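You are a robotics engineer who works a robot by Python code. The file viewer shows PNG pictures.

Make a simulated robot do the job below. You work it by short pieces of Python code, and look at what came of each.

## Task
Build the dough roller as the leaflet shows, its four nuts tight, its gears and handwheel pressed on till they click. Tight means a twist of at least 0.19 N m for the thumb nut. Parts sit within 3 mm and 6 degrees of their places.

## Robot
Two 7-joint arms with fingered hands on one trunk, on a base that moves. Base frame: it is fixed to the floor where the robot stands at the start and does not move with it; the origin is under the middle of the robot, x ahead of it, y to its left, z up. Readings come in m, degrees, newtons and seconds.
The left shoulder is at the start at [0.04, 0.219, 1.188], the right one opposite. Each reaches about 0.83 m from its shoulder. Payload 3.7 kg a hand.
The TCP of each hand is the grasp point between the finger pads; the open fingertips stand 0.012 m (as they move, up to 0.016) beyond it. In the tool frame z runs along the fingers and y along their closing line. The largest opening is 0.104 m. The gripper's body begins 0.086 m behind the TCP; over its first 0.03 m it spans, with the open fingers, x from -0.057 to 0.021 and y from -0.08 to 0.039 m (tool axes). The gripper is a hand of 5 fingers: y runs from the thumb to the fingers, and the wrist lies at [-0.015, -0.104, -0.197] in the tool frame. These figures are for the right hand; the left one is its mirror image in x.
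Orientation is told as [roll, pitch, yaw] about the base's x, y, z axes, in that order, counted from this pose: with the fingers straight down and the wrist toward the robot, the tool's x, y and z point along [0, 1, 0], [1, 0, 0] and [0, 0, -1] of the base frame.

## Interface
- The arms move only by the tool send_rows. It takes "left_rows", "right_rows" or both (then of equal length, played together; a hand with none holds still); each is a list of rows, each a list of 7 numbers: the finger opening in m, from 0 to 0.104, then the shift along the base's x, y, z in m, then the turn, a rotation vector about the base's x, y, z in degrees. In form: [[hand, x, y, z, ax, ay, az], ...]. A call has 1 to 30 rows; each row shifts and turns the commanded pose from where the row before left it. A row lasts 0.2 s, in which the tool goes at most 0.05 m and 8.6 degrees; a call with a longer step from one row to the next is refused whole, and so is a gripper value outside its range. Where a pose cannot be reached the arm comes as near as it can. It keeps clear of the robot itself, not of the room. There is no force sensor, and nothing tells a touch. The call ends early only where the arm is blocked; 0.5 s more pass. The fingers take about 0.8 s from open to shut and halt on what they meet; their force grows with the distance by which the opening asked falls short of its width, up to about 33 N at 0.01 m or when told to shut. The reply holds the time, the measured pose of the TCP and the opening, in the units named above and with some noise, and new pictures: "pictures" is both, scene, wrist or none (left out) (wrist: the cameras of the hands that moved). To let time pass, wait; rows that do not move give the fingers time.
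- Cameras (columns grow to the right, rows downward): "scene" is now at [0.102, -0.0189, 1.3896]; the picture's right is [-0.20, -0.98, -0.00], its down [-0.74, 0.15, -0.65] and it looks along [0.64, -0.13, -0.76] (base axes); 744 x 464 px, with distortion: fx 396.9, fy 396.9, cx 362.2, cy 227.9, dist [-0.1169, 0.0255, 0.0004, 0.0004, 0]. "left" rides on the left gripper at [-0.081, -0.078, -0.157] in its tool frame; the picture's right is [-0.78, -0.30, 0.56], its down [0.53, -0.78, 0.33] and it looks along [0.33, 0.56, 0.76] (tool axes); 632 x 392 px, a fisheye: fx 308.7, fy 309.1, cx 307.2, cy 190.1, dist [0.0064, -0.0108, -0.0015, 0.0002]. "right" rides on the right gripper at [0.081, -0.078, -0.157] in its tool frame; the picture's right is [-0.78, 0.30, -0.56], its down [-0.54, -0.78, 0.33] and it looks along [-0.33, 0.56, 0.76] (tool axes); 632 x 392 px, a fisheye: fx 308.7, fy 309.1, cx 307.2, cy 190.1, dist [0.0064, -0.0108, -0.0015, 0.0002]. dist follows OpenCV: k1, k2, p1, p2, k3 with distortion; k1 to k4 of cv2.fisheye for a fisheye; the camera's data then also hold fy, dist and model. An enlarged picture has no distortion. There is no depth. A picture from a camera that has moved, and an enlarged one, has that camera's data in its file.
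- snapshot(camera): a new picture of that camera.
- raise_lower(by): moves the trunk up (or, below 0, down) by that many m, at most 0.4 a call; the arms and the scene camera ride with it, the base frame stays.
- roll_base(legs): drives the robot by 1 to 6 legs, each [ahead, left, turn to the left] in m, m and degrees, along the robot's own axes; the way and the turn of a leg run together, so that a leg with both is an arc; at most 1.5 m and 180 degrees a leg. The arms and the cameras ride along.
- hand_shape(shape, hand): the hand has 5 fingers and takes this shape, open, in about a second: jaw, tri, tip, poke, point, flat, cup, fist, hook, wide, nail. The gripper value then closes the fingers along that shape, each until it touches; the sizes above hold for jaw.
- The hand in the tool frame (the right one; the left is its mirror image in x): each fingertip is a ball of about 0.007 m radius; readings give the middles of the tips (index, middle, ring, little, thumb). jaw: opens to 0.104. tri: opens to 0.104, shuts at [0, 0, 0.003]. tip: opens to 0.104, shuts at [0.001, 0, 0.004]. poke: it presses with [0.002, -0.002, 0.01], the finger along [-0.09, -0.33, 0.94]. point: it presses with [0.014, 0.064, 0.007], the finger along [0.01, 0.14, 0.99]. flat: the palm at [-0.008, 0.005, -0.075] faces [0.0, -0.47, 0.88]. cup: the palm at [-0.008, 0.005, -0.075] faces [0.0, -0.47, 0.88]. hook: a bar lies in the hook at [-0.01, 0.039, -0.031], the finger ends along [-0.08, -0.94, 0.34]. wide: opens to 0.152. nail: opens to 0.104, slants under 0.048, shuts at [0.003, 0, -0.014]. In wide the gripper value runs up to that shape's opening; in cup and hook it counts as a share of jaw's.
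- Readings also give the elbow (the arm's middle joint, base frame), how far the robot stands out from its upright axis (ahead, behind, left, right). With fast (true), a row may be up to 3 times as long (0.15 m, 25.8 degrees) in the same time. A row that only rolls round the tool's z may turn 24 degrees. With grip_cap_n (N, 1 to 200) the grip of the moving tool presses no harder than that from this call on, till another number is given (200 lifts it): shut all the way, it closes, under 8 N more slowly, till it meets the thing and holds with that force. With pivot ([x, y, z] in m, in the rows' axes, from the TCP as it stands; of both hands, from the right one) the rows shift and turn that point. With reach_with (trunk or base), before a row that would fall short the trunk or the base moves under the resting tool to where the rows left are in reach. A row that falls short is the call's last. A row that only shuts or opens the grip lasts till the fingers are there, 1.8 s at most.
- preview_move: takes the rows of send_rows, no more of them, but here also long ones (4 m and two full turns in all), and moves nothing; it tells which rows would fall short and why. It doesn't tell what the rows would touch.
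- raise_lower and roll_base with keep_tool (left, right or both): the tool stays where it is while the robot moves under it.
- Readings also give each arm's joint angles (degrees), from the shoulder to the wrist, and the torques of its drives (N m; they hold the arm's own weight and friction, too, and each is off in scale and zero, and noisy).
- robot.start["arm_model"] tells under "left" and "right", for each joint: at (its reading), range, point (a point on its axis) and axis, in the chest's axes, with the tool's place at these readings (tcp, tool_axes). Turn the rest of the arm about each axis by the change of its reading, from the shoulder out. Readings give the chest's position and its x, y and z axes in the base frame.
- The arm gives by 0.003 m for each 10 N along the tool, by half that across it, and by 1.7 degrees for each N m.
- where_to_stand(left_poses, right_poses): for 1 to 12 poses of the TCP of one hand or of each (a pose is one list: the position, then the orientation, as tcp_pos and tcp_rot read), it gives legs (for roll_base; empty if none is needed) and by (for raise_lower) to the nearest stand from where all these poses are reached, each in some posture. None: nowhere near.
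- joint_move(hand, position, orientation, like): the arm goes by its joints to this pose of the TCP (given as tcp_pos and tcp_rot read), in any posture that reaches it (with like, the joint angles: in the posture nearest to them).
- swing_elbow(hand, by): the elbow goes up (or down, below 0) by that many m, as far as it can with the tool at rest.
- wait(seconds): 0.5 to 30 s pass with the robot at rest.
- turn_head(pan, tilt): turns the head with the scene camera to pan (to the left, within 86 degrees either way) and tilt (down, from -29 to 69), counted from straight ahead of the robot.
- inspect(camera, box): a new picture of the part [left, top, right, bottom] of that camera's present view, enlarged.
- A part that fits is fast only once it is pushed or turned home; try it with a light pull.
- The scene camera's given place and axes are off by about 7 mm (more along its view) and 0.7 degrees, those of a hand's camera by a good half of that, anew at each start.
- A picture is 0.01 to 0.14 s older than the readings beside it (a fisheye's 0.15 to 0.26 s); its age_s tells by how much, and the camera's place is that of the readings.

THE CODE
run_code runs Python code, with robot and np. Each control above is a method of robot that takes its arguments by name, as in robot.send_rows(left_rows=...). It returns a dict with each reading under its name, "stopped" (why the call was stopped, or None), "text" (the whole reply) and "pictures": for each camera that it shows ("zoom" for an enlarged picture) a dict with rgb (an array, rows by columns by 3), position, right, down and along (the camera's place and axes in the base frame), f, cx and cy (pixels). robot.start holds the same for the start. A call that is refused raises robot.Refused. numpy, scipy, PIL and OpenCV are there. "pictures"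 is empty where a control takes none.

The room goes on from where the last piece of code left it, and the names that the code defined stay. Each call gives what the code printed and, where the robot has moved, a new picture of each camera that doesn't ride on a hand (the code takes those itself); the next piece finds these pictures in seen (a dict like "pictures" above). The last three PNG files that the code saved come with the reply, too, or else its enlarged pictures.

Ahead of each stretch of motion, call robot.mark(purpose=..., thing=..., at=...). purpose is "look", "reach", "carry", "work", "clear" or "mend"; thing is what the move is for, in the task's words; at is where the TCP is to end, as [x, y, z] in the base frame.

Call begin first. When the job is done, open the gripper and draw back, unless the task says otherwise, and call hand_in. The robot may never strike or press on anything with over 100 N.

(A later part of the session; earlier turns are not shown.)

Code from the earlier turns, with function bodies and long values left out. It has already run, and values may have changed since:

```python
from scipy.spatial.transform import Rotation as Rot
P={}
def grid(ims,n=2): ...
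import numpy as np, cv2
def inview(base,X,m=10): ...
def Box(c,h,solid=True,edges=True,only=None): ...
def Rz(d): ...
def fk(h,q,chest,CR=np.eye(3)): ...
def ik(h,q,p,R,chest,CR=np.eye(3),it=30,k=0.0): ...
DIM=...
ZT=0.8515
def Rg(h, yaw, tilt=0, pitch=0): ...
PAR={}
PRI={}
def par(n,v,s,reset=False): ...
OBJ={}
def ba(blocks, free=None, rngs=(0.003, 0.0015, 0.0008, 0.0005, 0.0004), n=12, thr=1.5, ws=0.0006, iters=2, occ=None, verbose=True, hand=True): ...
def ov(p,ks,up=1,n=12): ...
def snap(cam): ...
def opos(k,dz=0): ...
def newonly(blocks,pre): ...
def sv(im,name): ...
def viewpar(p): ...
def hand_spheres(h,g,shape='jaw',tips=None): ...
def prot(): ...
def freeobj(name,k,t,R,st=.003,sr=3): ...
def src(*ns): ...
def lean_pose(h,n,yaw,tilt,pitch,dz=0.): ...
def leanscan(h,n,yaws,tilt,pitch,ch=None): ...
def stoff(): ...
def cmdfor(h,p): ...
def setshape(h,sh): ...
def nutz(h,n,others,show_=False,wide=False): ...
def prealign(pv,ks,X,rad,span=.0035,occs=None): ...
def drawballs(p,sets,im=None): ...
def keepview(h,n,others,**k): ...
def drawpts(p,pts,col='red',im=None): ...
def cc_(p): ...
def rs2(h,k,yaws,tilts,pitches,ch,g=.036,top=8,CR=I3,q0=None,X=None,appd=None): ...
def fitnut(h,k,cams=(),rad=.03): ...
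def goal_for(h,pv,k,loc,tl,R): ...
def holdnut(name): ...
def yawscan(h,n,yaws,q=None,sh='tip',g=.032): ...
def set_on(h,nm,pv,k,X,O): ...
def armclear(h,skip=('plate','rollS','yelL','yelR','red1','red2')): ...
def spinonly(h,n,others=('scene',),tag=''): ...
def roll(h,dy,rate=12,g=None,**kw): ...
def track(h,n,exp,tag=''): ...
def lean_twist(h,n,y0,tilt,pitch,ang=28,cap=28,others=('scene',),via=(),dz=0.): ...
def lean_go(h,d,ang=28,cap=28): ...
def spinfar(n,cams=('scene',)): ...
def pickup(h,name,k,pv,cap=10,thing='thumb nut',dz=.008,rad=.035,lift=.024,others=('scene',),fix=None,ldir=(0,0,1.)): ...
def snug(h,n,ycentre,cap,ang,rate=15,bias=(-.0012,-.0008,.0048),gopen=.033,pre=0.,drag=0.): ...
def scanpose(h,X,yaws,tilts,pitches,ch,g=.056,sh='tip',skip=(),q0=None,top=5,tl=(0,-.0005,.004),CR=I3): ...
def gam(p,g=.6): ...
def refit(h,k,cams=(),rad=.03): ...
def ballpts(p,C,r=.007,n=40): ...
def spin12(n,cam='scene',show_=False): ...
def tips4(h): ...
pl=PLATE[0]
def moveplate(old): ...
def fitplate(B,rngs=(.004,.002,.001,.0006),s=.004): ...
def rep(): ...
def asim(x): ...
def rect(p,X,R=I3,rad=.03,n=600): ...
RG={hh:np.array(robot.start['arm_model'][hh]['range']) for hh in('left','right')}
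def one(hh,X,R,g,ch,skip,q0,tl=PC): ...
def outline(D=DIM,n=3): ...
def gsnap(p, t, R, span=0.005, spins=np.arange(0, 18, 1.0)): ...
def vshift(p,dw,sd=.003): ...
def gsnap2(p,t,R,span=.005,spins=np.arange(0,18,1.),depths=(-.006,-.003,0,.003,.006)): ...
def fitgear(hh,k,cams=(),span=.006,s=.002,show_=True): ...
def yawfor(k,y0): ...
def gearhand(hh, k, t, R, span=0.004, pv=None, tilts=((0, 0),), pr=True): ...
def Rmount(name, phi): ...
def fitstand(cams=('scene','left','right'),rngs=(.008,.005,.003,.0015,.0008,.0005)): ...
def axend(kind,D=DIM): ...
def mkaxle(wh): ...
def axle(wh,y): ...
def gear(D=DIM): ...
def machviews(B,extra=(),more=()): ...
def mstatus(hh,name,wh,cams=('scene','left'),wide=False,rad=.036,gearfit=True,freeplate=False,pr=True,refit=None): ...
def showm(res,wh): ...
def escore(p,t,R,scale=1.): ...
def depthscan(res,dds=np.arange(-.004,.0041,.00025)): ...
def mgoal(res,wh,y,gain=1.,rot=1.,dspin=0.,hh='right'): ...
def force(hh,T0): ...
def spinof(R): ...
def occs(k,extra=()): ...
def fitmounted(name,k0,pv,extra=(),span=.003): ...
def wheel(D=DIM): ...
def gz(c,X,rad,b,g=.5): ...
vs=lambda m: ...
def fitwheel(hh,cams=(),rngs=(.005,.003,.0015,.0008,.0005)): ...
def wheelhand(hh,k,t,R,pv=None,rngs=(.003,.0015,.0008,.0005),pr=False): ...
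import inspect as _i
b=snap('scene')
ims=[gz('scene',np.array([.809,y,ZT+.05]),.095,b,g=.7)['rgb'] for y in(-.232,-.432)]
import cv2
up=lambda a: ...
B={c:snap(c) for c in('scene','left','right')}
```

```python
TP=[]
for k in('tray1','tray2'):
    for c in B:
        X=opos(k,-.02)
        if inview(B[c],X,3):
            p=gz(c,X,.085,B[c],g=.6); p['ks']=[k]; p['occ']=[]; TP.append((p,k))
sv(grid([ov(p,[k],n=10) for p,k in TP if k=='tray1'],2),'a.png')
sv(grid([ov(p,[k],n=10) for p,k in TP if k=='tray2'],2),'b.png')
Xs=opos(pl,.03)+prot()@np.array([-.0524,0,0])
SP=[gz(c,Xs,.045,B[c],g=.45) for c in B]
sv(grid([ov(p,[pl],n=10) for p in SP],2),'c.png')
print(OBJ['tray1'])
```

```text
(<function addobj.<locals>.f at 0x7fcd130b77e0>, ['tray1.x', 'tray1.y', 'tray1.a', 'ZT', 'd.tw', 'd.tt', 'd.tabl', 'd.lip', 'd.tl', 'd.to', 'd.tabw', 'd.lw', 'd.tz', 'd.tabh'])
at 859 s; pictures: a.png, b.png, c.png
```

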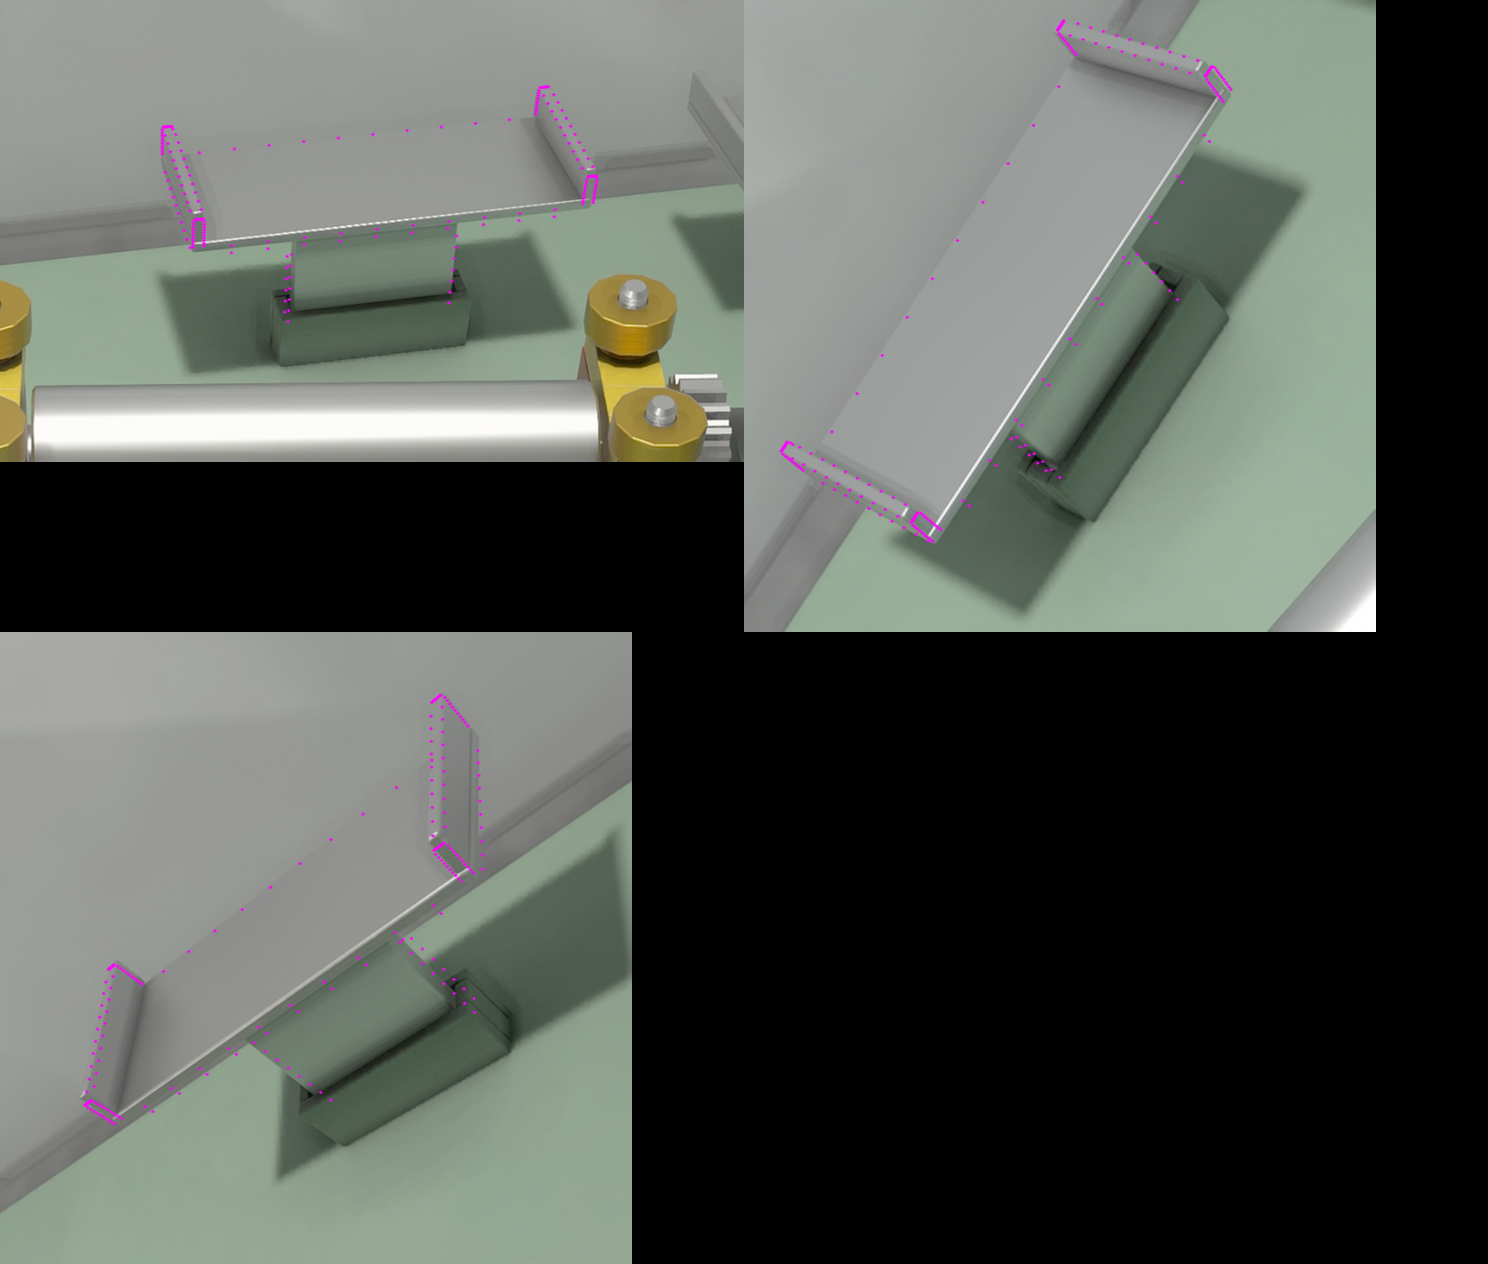

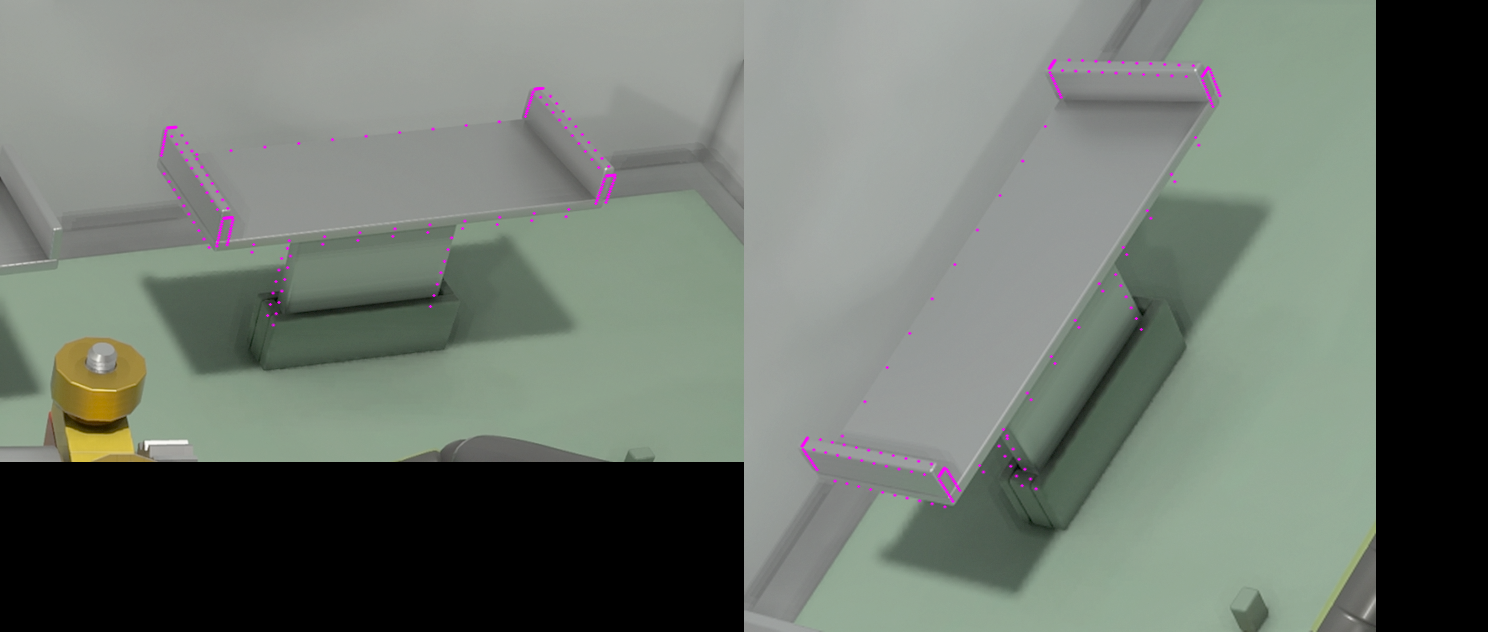

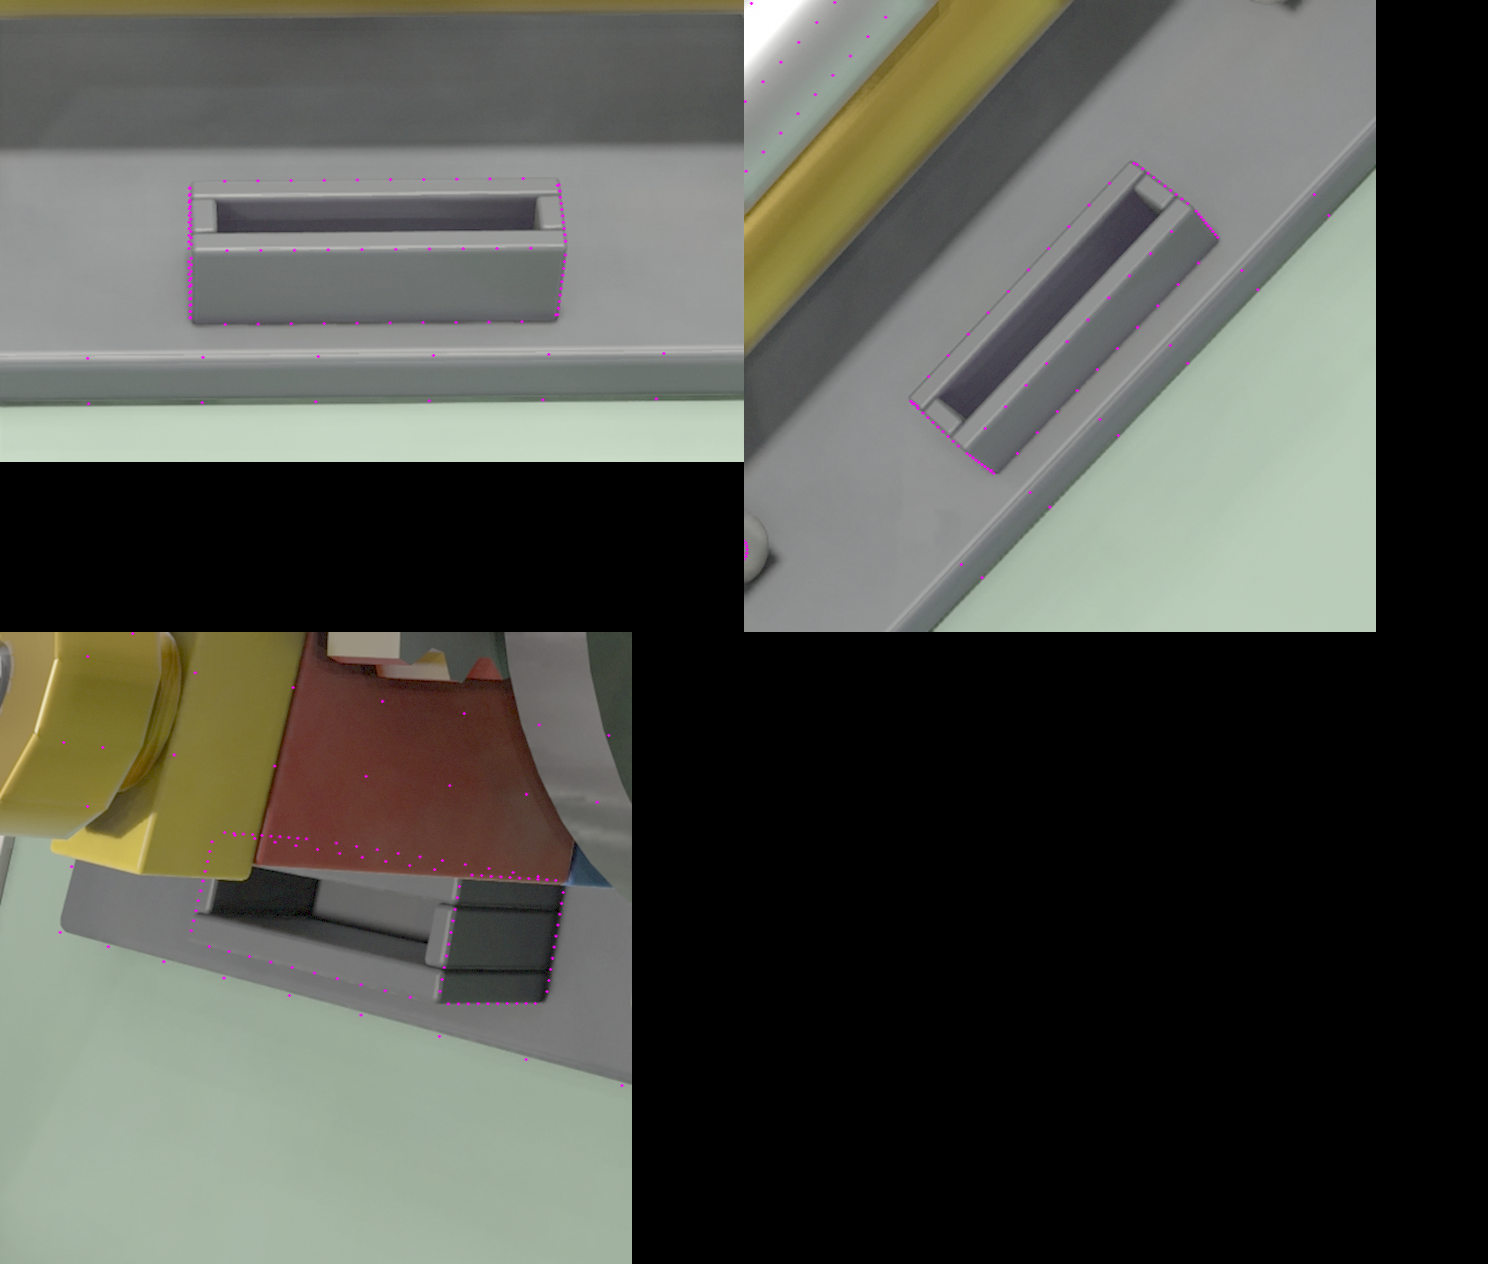

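```python
print({k:round(DIM[k]*1000,2) for k in('Wd','L','T','a','b')})
ims=[]
for c in('right','left','scene'):
    for loc in([0,-.06,0],[0,-.03,-.035]):
        _,t,R=OBJ['tray1'][0](PAR); X=t+R@np.array(loc); ims.append(gz(c,X,.035,B[c],g=.6)['rgb'])
sv(grid(ims[:4],2),'a.png')
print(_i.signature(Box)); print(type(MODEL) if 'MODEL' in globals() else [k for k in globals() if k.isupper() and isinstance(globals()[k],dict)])
```

```text
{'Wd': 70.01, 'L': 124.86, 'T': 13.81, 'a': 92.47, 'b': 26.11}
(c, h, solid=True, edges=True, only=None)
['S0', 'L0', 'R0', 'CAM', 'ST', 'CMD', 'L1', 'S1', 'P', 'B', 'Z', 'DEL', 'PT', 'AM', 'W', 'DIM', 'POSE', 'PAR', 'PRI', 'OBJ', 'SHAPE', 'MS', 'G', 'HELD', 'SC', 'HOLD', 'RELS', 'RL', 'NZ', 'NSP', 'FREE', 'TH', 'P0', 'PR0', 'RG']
at 859 s; pictures: a.png
```

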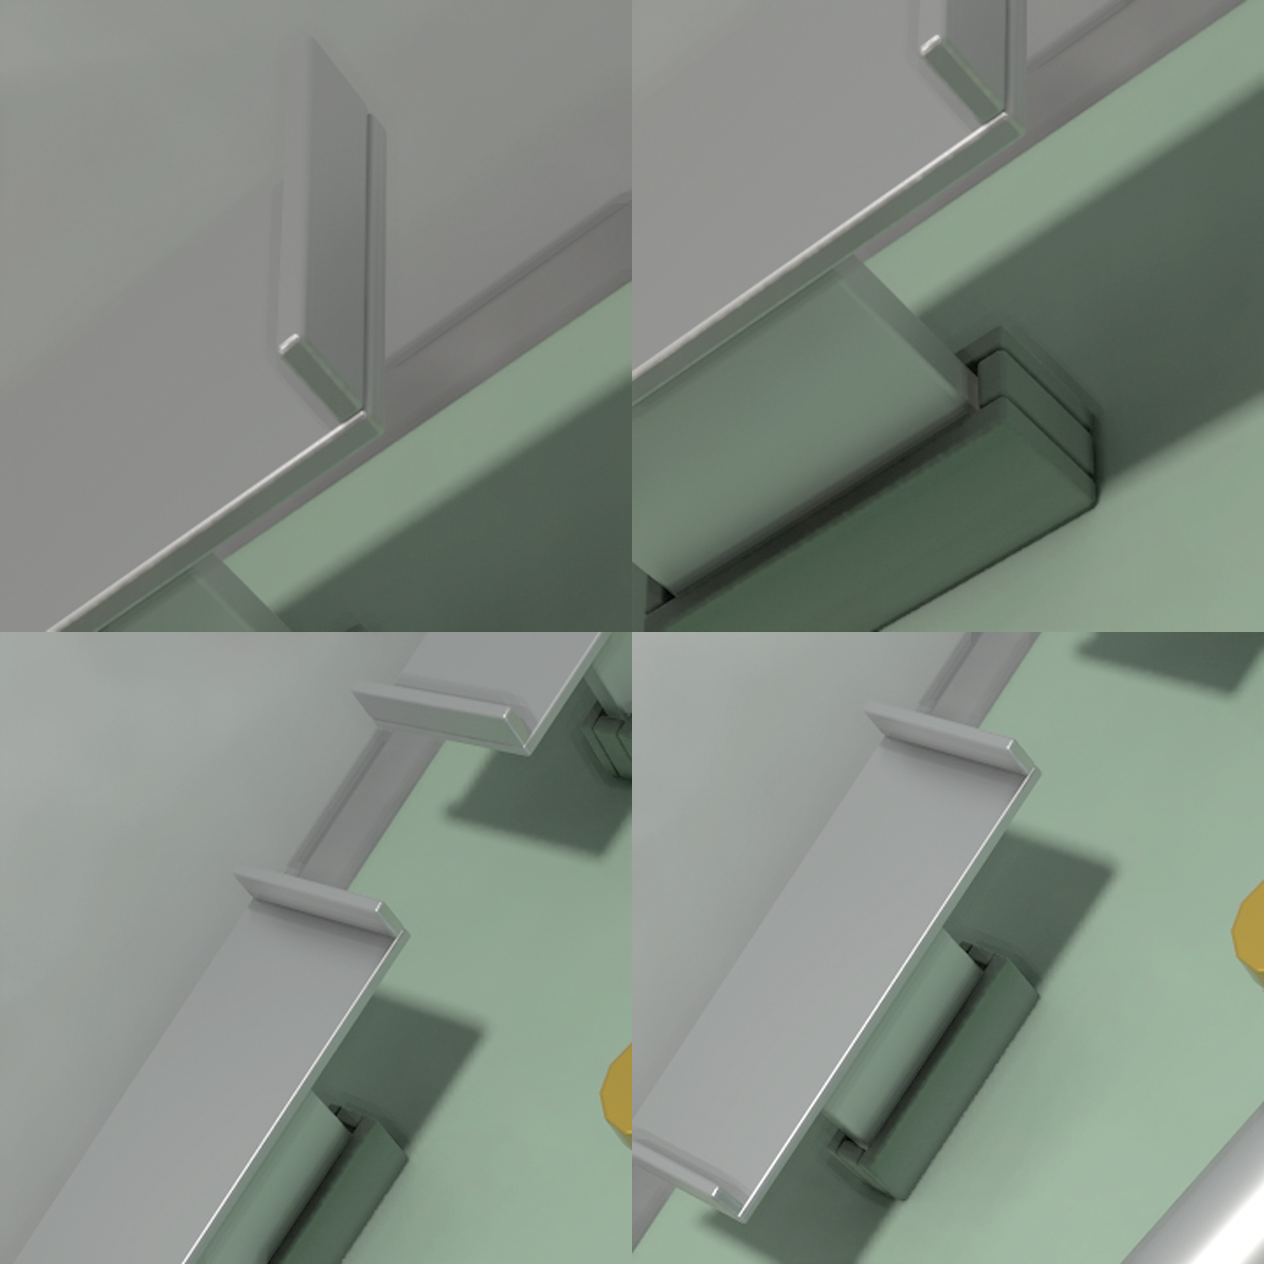

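```python
for k,v,s in(('tw',.029,.002),('tt',.0035,.001),('tl',.0722,.001),('lip',.012,.001),('lw',.0038,.0007),('tabl',.030,.002),('tabw',.004,.001),('to',-.003,.004)):
    par('d.'+k,v,s,True)
TP=[]
for i,k in enumerate(('tray1','tray2')):
    _,t,R=OBJ[k][0](PAR); nm=freeobj(f'tr{i+1}','tray1',t+[.002,0,.001],R,.003,3)
    for c in B:
        X=opos(k,-.02)
        if inview(B[c],X,3):
            locs=([0,0,-.02],) if c!='right' else([0,-.04,-.01],[0,.04,-.01])
            for loc in locs:
                p=gz(c,t+R@np.array(loc),.085 if c!='right' else .05,B[c],g=.7); p['ks']=[nm]; p['occ']=[]; TP.append((p,nm))
nb,ps=machviews(B)
vs=lambda m:m.startswith('v(') and newonly(nb,[])(m)
for c in B:
    for m in viewpar(B[c])[:3]: PRI[m]=(0.,.003 if c!='scene' else .001)
ba(nb,free=vs,rngs=(.003,.0015,.0008),verbose=False,n=6)
TD=['d.'+k for k in('tw','tt','tl','lip','lw','tabl','tabw','to')]
ba(TP,free=lambda m:m.startswith(('tr1.','tr2.')),rngs=(.003,.002,.001),n=14,thr=1.)
ba(TP,free=lambda m:m.startswith(('tr1.','tr2.')) or m in TD,rngs=(.002,.001,.0007),n=14,thr=1.)
print({k:round(PAR[k]*1000,2) for k in TD})
for k in('tr1','tr2'):
    _,t,R=OBJ[k][0](PAR); print(k,t.round(4),round((t[2]-ZT)*1000,1),np.degrees(Rot.from_matrix(R).as_rotvec()).round(2))
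sv(grid([ov(p,[k],n=10) for p,k in TP if k=='tr1'],2),'a.png'); sv(grid([ov(p,[k],n=10) for p,k in TP if k=='tr2'],2),'b.png')
```

```text
[('tr1', 'scene', 230, 0.22), ('tr1', 'left', 249, 0.15), ('tr1', 'right', 111, 0.25), ('tr1', 'right', 117, 0.32), ('tr2', 'scene', 242, 0.21), ('tr2', 'left', 239, 0.31)]
[('tr1', 'scene', 231, 0.18), ('tr1', 'left', 236, 0.08), ('tr1', 'right', 111, 0.14), ('tr1', 'right', 116, 0.11), ('tr2', 'scene', 245, 0.1), ('tr2', 'left', 228, 0.11)]
{'d.tw': 29.76, 'd.tt': 3.08, 'd.tl': 72.2, 'd.lip': 12.13, 'd.lw': 3.65, 'd.tabl': 29.7, 'd.tabw': 4.34, 'd.to': -2.44}
tr1 [ 0.811  -0.2314  0.9184] 62.2 [ 0.11  2.59 -0.35]
tr2 [ 0.8098 -0.4327  0.9178] 61.6 [-0.01  2.58 -0.47]
at 859 s; pictures: a.png, b.png
```

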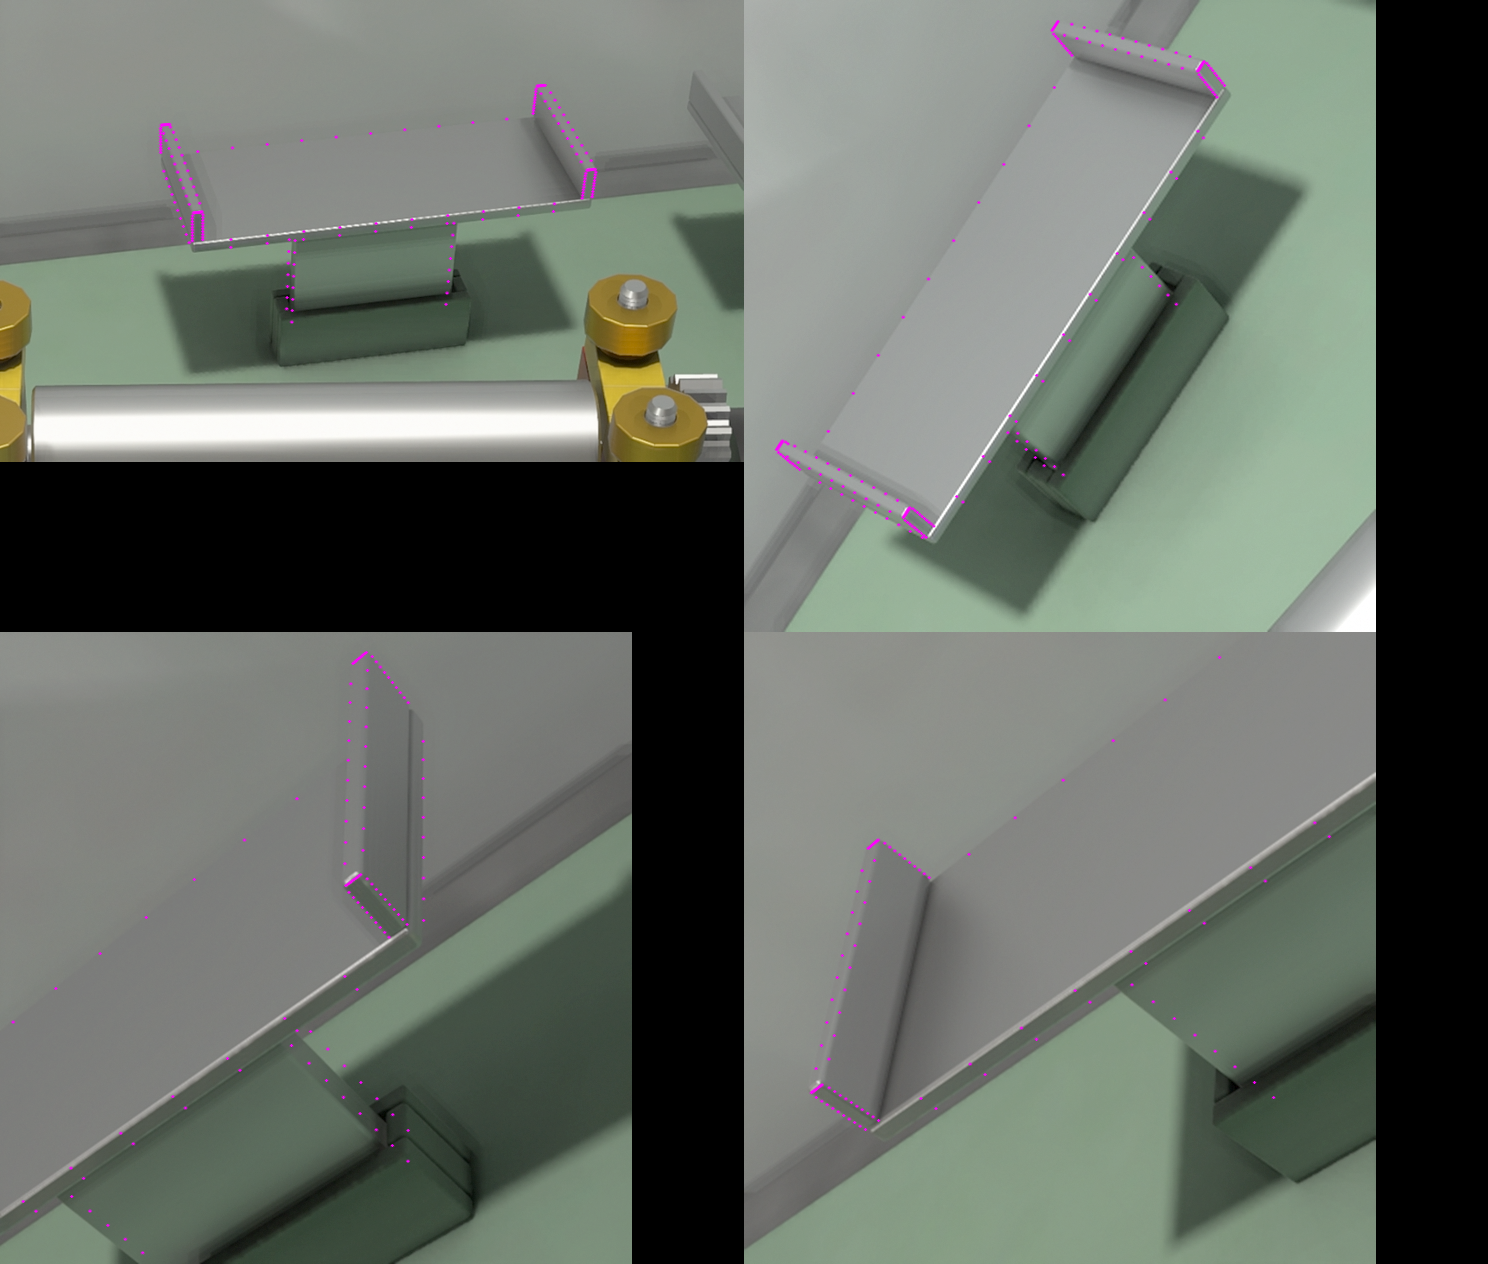

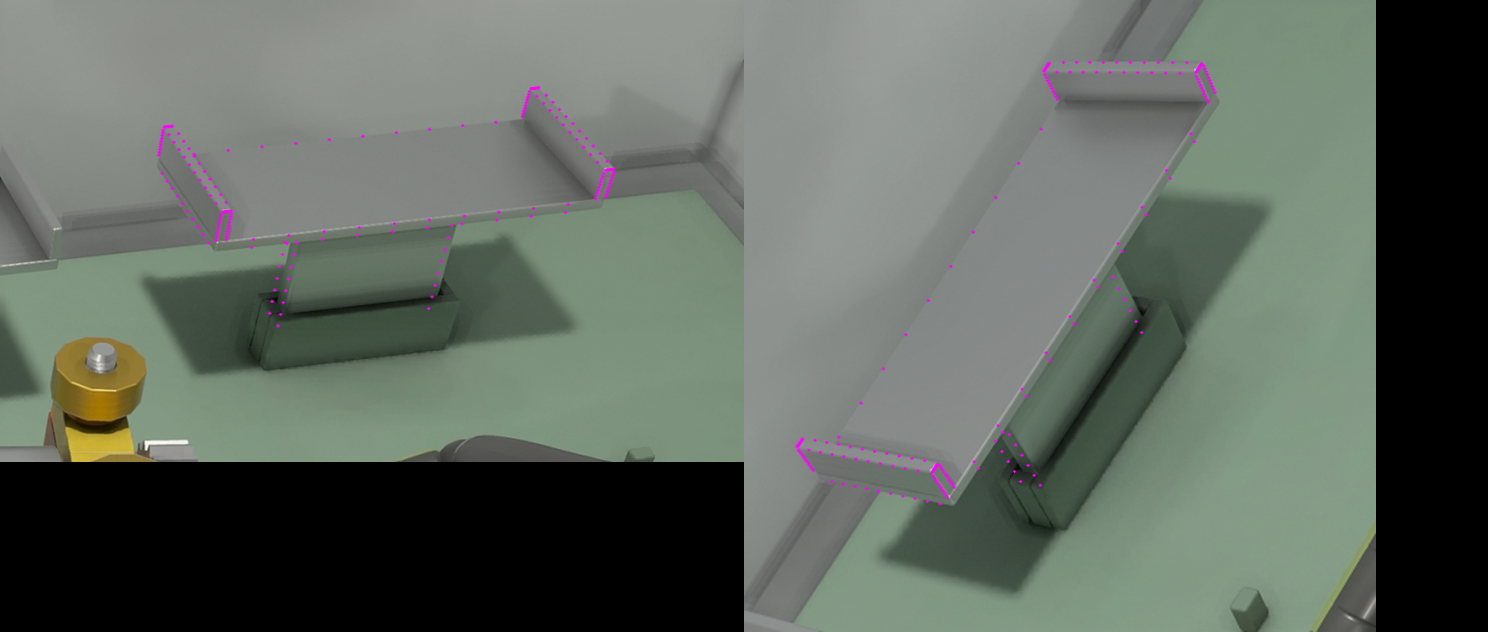

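```python
PAR['d.to']=-.0058; PAR['d.tabw']=.003; PRI['d.to']=(-.0058,.003); PRI['d.tabw']=(.003,.001)
ba(TP,free=lambda m:m.startswith(('tr1.','tr2.')) or m in TD,rngs=(.0012,.0008,.0006),n=14,thr=1.)
print({k:round(PAR[k]*1000,2) for k in TD})
for k in('tr1','tr2'):
    _,t,R=OBJ[k][0](PAR); print(k,t.round(4),round((t[2]-ZT)*1000,1),np.degrees(Rot.from_matrix(R).as_rotvec()).round(2))
sv(grid([ov(p,[k],n=10) for p,k in TP if k=='tr1'],2),'a.png'); sv(grid([ov(p,[k],n=10) for p,k in TP if k=='tr2'],2),'b.png')
```

```text
[('tr1', 'scene', 241, 0.15), ('tr1', 'left', 246, 0.07), ('tr1', 'right', 129, 0.12), ('tr1', 'right', 123, 0.09), ('tr2', 'scene', 257, 0.11), ('tr2', 'left', 241, 0.1)]
{'d.tw': 29.76, 'd.tt': 3.08, 'd.tl': 72.19, 'd.lip': 12.13, 'd.lw': 3.65, 'd.tabl': 30.08, 'd.tabw': 3.39, 'd.to': -6.42}
tr1 [ 0.811  -0.2314  0.9184] 62.2 [ 0.09  2.59 -0.36]
tr2 [ 0.8098 -0.4327  0.9178] 61.6 [-0.01  2.6  -0.47]
at 859 s; pictures: a.png, b.png
```

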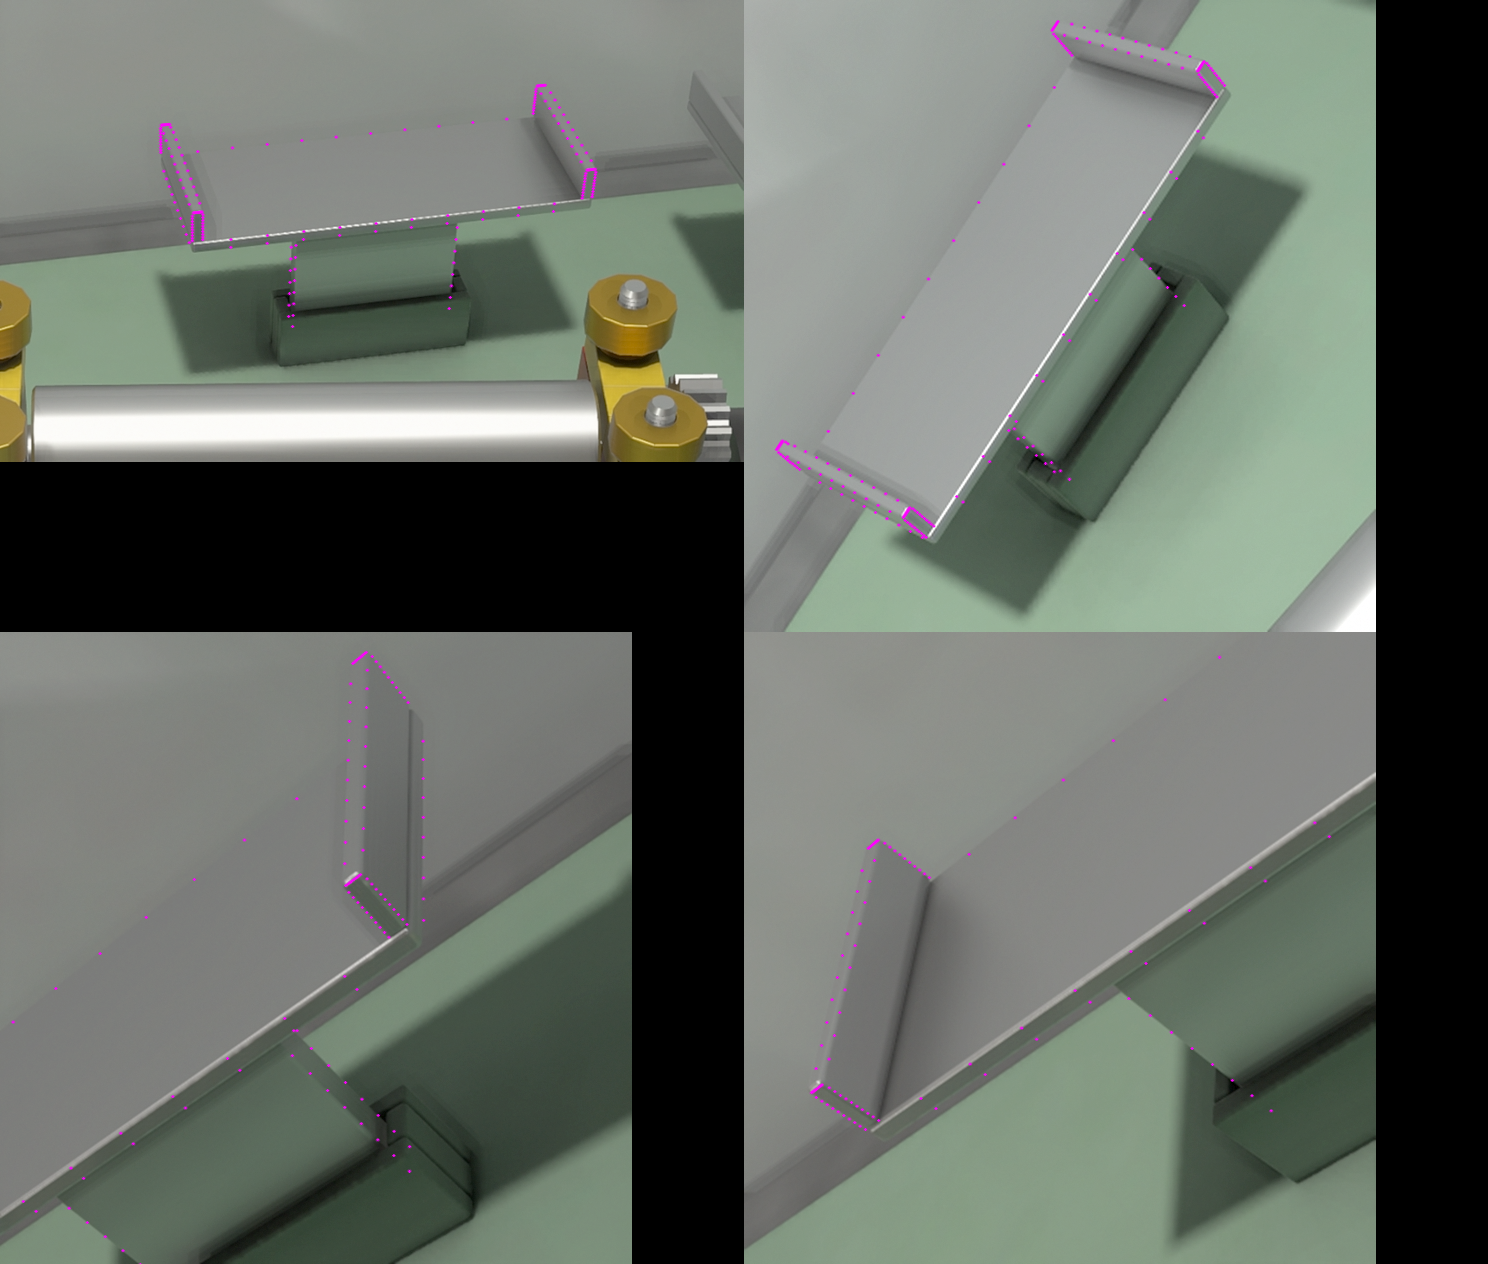

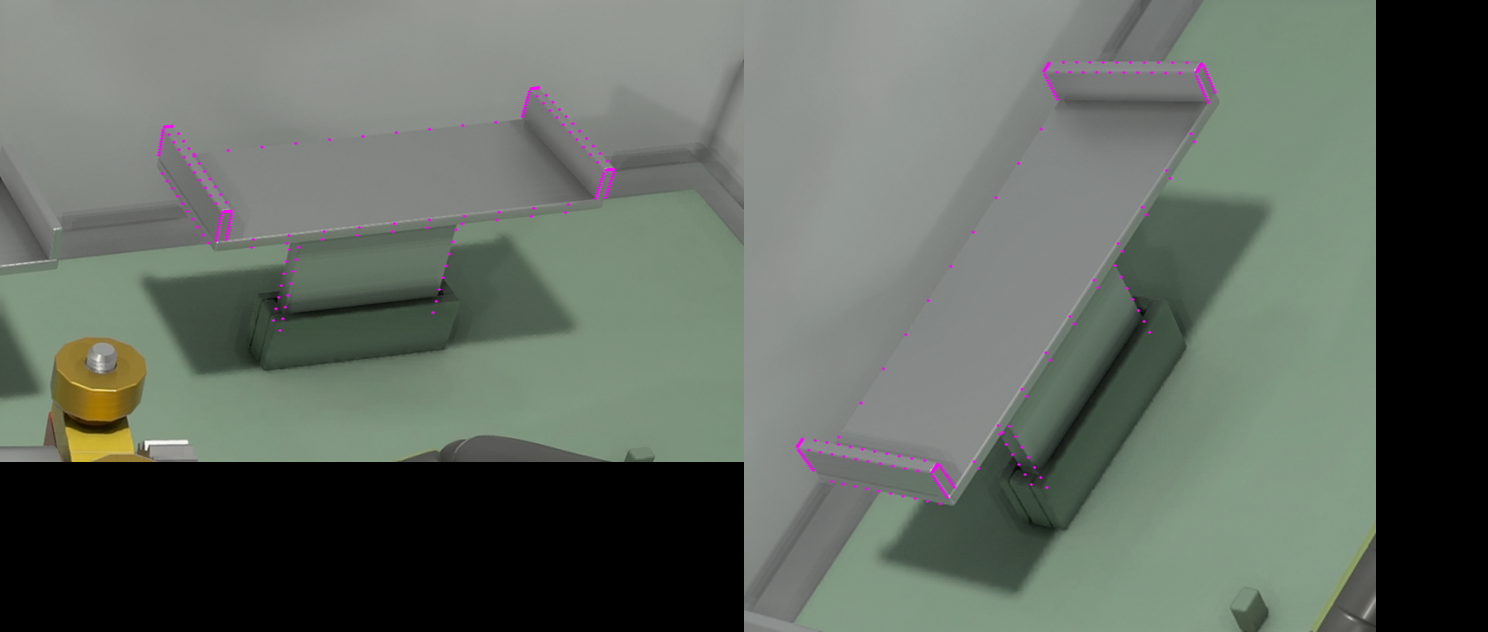

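```python
ya=PAR[pl+'.a']; PCn=opos(pl,0)
def tslot(s,dz=0): return np.array([PCn[0],PCn[1],ZT+.0138+.062+dz])+prot()@np.array([s*.0584,0,0])
print(tslot(1),tslot(-1),ya)
def margin(hh,q):
    m=np.minimum(q-RG[hh][:,0],RG[hh][:,1]-q); m[3]=min(m[3],q[3]-15); return m.min()
def chain(hh,poses,ch,CR,q0,n=8):
    q=np.array(q0,float); mm=99; em=0; ey_=9; qs=[]
    q,e=ik(hh,q,poses[0][0],Rg(hh,*poses[0][1]),ch,CR,it=80); qs.append(q.copy()); em=e
    for (p0,a0),(p1,a1) in zip(poses[:-1],poses[1:]):
        k=max(2,int(abs(a1[0]-a0[0])/20)+2)
        for u in np.linspace(0,1,k+1)[1:]:
            q,e=ik(hh,q,p0+(p1-p0)*u,Rg(hh,*(np.array(a0)+(np.array(a1)-np.array(a0))*u)),ch,CR,it=25); em=max(em,e); mm=min(mm,margin(hh,q)); el=fk(hh,q,ch,CR)[2]
        qs.append(q.copy())
    return em,min(mm,margin(hh,qs[0])),qs
T1=opos('tr1',0); T2=opos('tr2',0); up_=lambda p,d:p+np.array([0,0,d])
qR=[50,50,-55,70,80,-60,0]; 
for bx in(.1,.15,.2):
  for by,hd in((0,0),(.08,0),(0,20),(.08,-15)):
    ch=np.array([bx,by,1.19]); CR=Rz(hd); s=''
    for nm,T,sl,y0,y1 in(('T1far',T1,1,90,90+ya),('T2far',T2,1,90,90+ya),('T1n+',T1,-1,-90,90+ya),('T2n+',T2,-1,-90,90+ya),('T1n-',T1,-1,90,-90+ya),('T2n-',T2,-1,90,-90+ya)):
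        q0=list(qR); q0[6]=0
        em,mm,qs=chain('right',[(T,(y0,0,0)),(up_(T,.05),(y0,0,0)),(up_(tslot(sl),.05),(y1,0,0)),(tslot(sl),(y1,0,0))],ch,CR,q0)
        s+=f' {nm} e{em*1000:.0f} m{mm:.0f} |'
    print(bx,by,hd,s)
```

```text
[ 0.6761 -0.1703  0.932 ] [ 0.5612 -0.1494  0.932 ] -10.317913263048995
0.1 0 0  T1far e79 m-13 | T2far e131 m-13 | T1n+ e149 m-13 | T2n+ e51 m-13 | T1n- e79 m-13 | T2n- e148 m-13 |
0.1 0.08 0  T1far e94 m-13 | T2far e164 m-13 | T1n+ e140 m-13 | T2n+ e68 m-13 | T1n- e94 m-13 | T2n- e164 m-13 |
0.1 0 20  T1far e23 m-12 | T2far e94 m-13 | T1n+ e0 m4 | T2n+ e0 m10 | T1n- e23 m-12 | T2n- e204 m-13 |
0.1 0.08 -15  T1far e140 m-13 | T2far e190 m-13 | T1n+ e98 m-13 | T2n+ e115 m-13 | T1n- e140 m-13 | T2n- e190 m-13 |
0.15 0 0  T1far e35 m-13 | T2far e93 m-13 | T1n+ e6 m-7 | T2n+ e10 m-12 | T1n- e35 m-13 | T2n- e89 m-10 |
0.15 0.08 0  T1far e52 m-13 | T2far e128 m-13 | T1n+ e0 m-4 | T2n+ e26 m-13 | T1n- e187 m-13 | T2n- e189 m-13 |
0.15 0 20  T1far e0 m21 | T2far e144 m-13 | T1n+ e0 m0 | T2n+ e0 m10 | T1n- e41 m0 | T2n- e242 m-13 |
0.15 0.08 -15  T1far e99 m-13 | T2far e164 m-13 | T1n+ e135 m-13 | T2n+ e74 m-13 | T1n- e99 m-13 | T2n- e164 m-13 |
0.2 0 0  T1far e0 m11 | T2far e53 m-13 | T1n+ e0 m0 | T2n+ e0 m10 | T1n- e10 m0 | T2n- e53 m-13 |
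0.2 0.08 0  T1far e118 m-13 | T2far e91 m-13 | T1n+ e0 m1 | T2n+ e0 m19 | T1n- e225 m-13 | T2n- e226 m-13 |
0.2 0 20  T1far e0 m26 | T2far e14 m-13 | T1n+ e0 m0 | T2n+ e0 m6 | T1n- e67 m0 | T2n- e67 m-13 |
0.2 0.08 -15  T1far e57 m-13 | T2far e128 m-13 | T1n+ e7 m-7 | T2n+ e31 m-13 | T1n- e182 m-13 | T2n- e183 m-13 |
at 859 s; pictures: none, as the robot has not moved
```

```python
def yawscan(hh,X,ch,CR,tilt,q0,yaws):
    out={}
    for seq in([y for y in yaws if y>=0],[y for y in yaws if y<=0][::-1]):
        q=np.array(q0,float); yp=0
        for y in seq:
            for u in np.linspace(yp,y,4): q,e=ik(hh,q,X,Rg(hh,u,tilt),ch,CR,it=40,k=.0)
            yp=y; out[y]=(q.copy(),e,fk(hh,q,ch,CR)[2])
    for y in sorted(out): print(y,np.round(out[y][0]).astype(int).tolist(),f'e{out[y][1]*1000:.0f}',np.round(out[y][2][3] if len(out[y][2])>3 else out[y][2],2))
ch=np.array([.15,0,1.2]); CR=Rz(15)
print(len(fk('right',np.array(qR,float),ch,CR)[2]))
yawscan('right',tslot(-1),ch,CR,0,[70,50,-65,90,60,-90,0],[-100,-60,0,40,80])
print(); yawscan('right',T1,ch,CR,0,[70,50,-65,60,60,-90,0],[-90,-45,0,45,90])
print(); yawscan('right',T2,ch,CR,0,[70,50,-65,60,60,-90,0],[-90,-45,0,45,90])
print({k:v for k,v in PAR.items() if k.startswith('st') and k[2].isdigit()})
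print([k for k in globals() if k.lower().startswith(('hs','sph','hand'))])
```

```text
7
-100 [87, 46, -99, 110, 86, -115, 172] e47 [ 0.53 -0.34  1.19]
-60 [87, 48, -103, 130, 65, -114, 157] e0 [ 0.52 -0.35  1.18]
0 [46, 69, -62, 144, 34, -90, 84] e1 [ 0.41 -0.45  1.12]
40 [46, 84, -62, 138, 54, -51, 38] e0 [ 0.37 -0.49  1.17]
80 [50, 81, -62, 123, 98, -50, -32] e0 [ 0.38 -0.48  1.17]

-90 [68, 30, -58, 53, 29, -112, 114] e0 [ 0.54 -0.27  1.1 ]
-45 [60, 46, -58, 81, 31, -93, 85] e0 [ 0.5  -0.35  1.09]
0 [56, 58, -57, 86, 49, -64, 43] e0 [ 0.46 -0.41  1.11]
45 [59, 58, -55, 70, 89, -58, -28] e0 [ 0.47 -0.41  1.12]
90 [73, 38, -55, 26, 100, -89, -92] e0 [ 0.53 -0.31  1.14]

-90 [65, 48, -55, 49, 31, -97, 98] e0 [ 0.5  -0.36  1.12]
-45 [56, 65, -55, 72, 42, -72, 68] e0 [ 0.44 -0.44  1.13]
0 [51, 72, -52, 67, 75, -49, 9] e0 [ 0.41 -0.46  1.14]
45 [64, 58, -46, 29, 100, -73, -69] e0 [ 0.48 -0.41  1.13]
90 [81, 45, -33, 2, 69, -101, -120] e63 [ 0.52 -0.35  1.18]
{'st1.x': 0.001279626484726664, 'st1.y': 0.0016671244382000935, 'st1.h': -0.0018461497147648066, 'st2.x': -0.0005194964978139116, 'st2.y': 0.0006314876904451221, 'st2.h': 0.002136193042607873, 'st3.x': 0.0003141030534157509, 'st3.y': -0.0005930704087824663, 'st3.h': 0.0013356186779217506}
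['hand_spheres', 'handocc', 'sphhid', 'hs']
at 859 s; pictures: none, as the robot has not moved
```

```python
ks=[k for k in PAR if k.startswith('v(')]; print(len(ks),ks[:3])
import re
sc=sorted(set(k.rsplit('.',1)[0] for k in ks if 'scene' in k)); print(len(sc)); 
print(sorted(set(s[:26] for s in sc))[:60])
print(robot.start.get('stands out'), robot.start['text'][:1200])
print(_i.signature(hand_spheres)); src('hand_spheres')
z=robot.inspect(camera='left',box=[400,200,632,392])['pictures']['zoom']; sv(gam(z,.7)['rgb'],'a.png')
```

```text
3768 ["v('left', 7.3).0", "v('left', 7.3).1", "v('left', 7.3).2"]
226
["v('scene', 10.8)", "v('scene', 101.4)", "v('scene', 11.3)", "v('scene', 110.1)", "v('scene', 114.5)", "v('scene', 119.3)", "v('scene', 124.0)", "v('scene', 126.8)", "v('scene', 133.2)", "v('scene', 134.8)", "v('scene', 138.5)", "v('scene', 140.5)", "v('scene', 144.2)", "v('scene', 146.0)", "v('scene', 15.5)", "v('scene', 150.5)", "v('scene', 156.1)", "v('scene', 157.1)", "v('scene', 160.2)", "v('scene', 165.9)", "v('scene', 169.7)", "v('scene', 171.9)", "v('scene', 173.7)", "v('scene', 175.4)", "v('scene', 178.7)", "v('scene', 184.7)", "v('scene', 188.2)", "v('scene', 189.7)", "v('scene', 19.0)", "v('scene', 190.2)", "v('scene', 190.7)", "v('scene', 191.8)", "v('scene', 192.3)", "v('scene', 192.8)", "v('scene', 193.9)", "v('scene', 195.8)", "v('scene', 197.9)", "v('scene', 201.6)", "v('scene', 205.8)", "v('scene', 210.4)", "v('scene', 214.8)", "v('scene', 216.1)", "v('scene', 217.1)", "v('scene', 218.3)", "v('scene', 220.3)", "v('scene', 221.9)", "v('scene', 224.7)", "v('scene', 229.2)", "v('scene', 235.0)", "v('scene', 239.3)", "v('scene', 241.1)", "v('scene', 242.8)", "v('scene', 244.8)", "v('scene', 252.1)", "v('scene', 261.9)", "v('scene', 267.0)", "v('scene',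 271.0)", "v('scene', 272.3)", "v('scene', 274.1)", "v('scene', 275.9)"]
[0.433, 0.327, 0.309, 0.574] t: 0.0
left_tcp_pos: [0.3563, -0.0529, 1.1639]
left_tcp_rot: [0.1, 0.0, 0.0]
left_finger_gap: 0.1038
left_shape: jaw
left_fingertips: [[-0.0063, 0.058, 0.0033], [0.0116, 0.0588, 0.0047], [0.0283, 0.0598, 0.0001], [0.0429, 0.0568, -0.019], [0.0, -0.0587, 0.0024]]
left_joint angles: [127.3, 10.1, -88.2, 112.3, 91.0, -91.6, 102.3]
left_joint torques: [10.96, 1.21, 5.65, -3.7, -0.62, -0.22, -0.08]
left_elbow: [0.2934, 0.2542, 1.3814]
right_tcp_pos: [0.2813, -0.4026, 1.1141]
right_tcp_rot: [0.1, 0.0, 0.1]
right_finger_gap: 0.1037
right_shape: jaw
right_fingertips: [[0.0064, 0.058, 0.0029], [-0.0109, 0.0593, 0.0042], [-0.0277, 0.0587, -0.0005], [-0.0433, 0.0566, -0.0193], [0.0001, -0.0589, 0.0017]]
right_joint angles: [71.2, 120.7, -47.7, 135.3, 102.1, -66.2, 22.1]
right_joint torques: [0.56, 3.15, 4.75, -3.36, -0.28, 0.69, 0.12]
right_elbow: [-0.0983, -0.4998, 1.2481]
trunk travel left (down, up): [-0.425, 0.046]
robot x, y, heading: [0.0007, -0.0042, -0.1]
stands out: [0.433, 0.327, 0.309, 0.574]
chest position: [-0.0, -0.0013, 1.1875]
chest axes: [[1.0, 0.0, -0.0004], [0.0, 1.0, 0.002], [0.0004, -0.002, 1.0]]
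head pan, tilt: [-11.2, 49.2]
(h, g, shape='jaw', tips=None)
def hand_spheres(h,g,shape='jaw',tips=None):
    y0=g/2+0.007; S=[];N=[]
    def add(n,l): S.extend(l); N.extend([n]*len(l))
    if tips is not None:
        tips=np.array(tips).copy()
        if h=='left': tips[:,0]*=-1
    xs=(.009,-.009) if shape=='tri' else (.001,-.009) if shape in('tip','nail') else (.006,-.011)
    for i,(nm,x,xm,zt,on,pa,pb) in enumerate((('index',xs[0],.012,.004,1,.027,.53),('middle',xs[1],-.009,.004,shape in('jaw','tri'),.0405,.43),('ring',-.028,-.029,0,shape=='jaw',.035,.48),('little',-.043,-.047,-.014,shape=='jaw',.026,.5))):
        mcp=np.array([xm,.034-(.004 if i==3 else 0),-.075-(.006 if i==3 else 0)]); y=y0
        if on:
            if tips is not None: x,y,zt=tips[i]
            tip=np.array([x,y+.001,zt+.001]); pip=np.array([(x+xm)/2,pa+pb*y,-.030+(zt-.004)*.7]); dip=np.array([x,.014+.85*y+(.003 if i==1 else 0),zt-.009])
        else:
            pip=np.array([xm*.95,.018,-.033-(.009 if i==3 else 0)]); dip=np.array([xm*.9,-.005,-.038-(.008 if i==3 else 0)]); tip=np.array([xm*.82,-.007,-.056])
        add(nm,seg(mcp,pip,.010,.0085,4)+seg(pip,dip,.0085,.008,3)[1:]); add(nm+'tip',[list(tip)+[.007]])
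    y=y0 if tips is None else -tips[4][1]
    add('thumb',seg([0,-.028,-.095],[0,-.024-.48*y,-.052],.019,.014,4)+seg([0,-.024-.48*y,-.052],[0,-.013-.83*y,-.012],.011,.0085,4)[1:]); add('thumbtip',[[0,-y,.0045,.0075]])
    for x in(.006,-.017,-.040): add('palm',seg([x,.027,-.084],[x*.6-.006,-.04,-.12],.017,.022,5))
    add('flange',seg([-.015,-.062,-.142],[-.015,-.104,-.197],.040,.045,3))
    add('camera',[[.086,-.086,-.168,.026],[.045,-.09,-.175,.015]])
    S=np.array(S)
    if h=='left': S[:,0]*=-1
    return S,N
at 859 s; pictures: a.png
```

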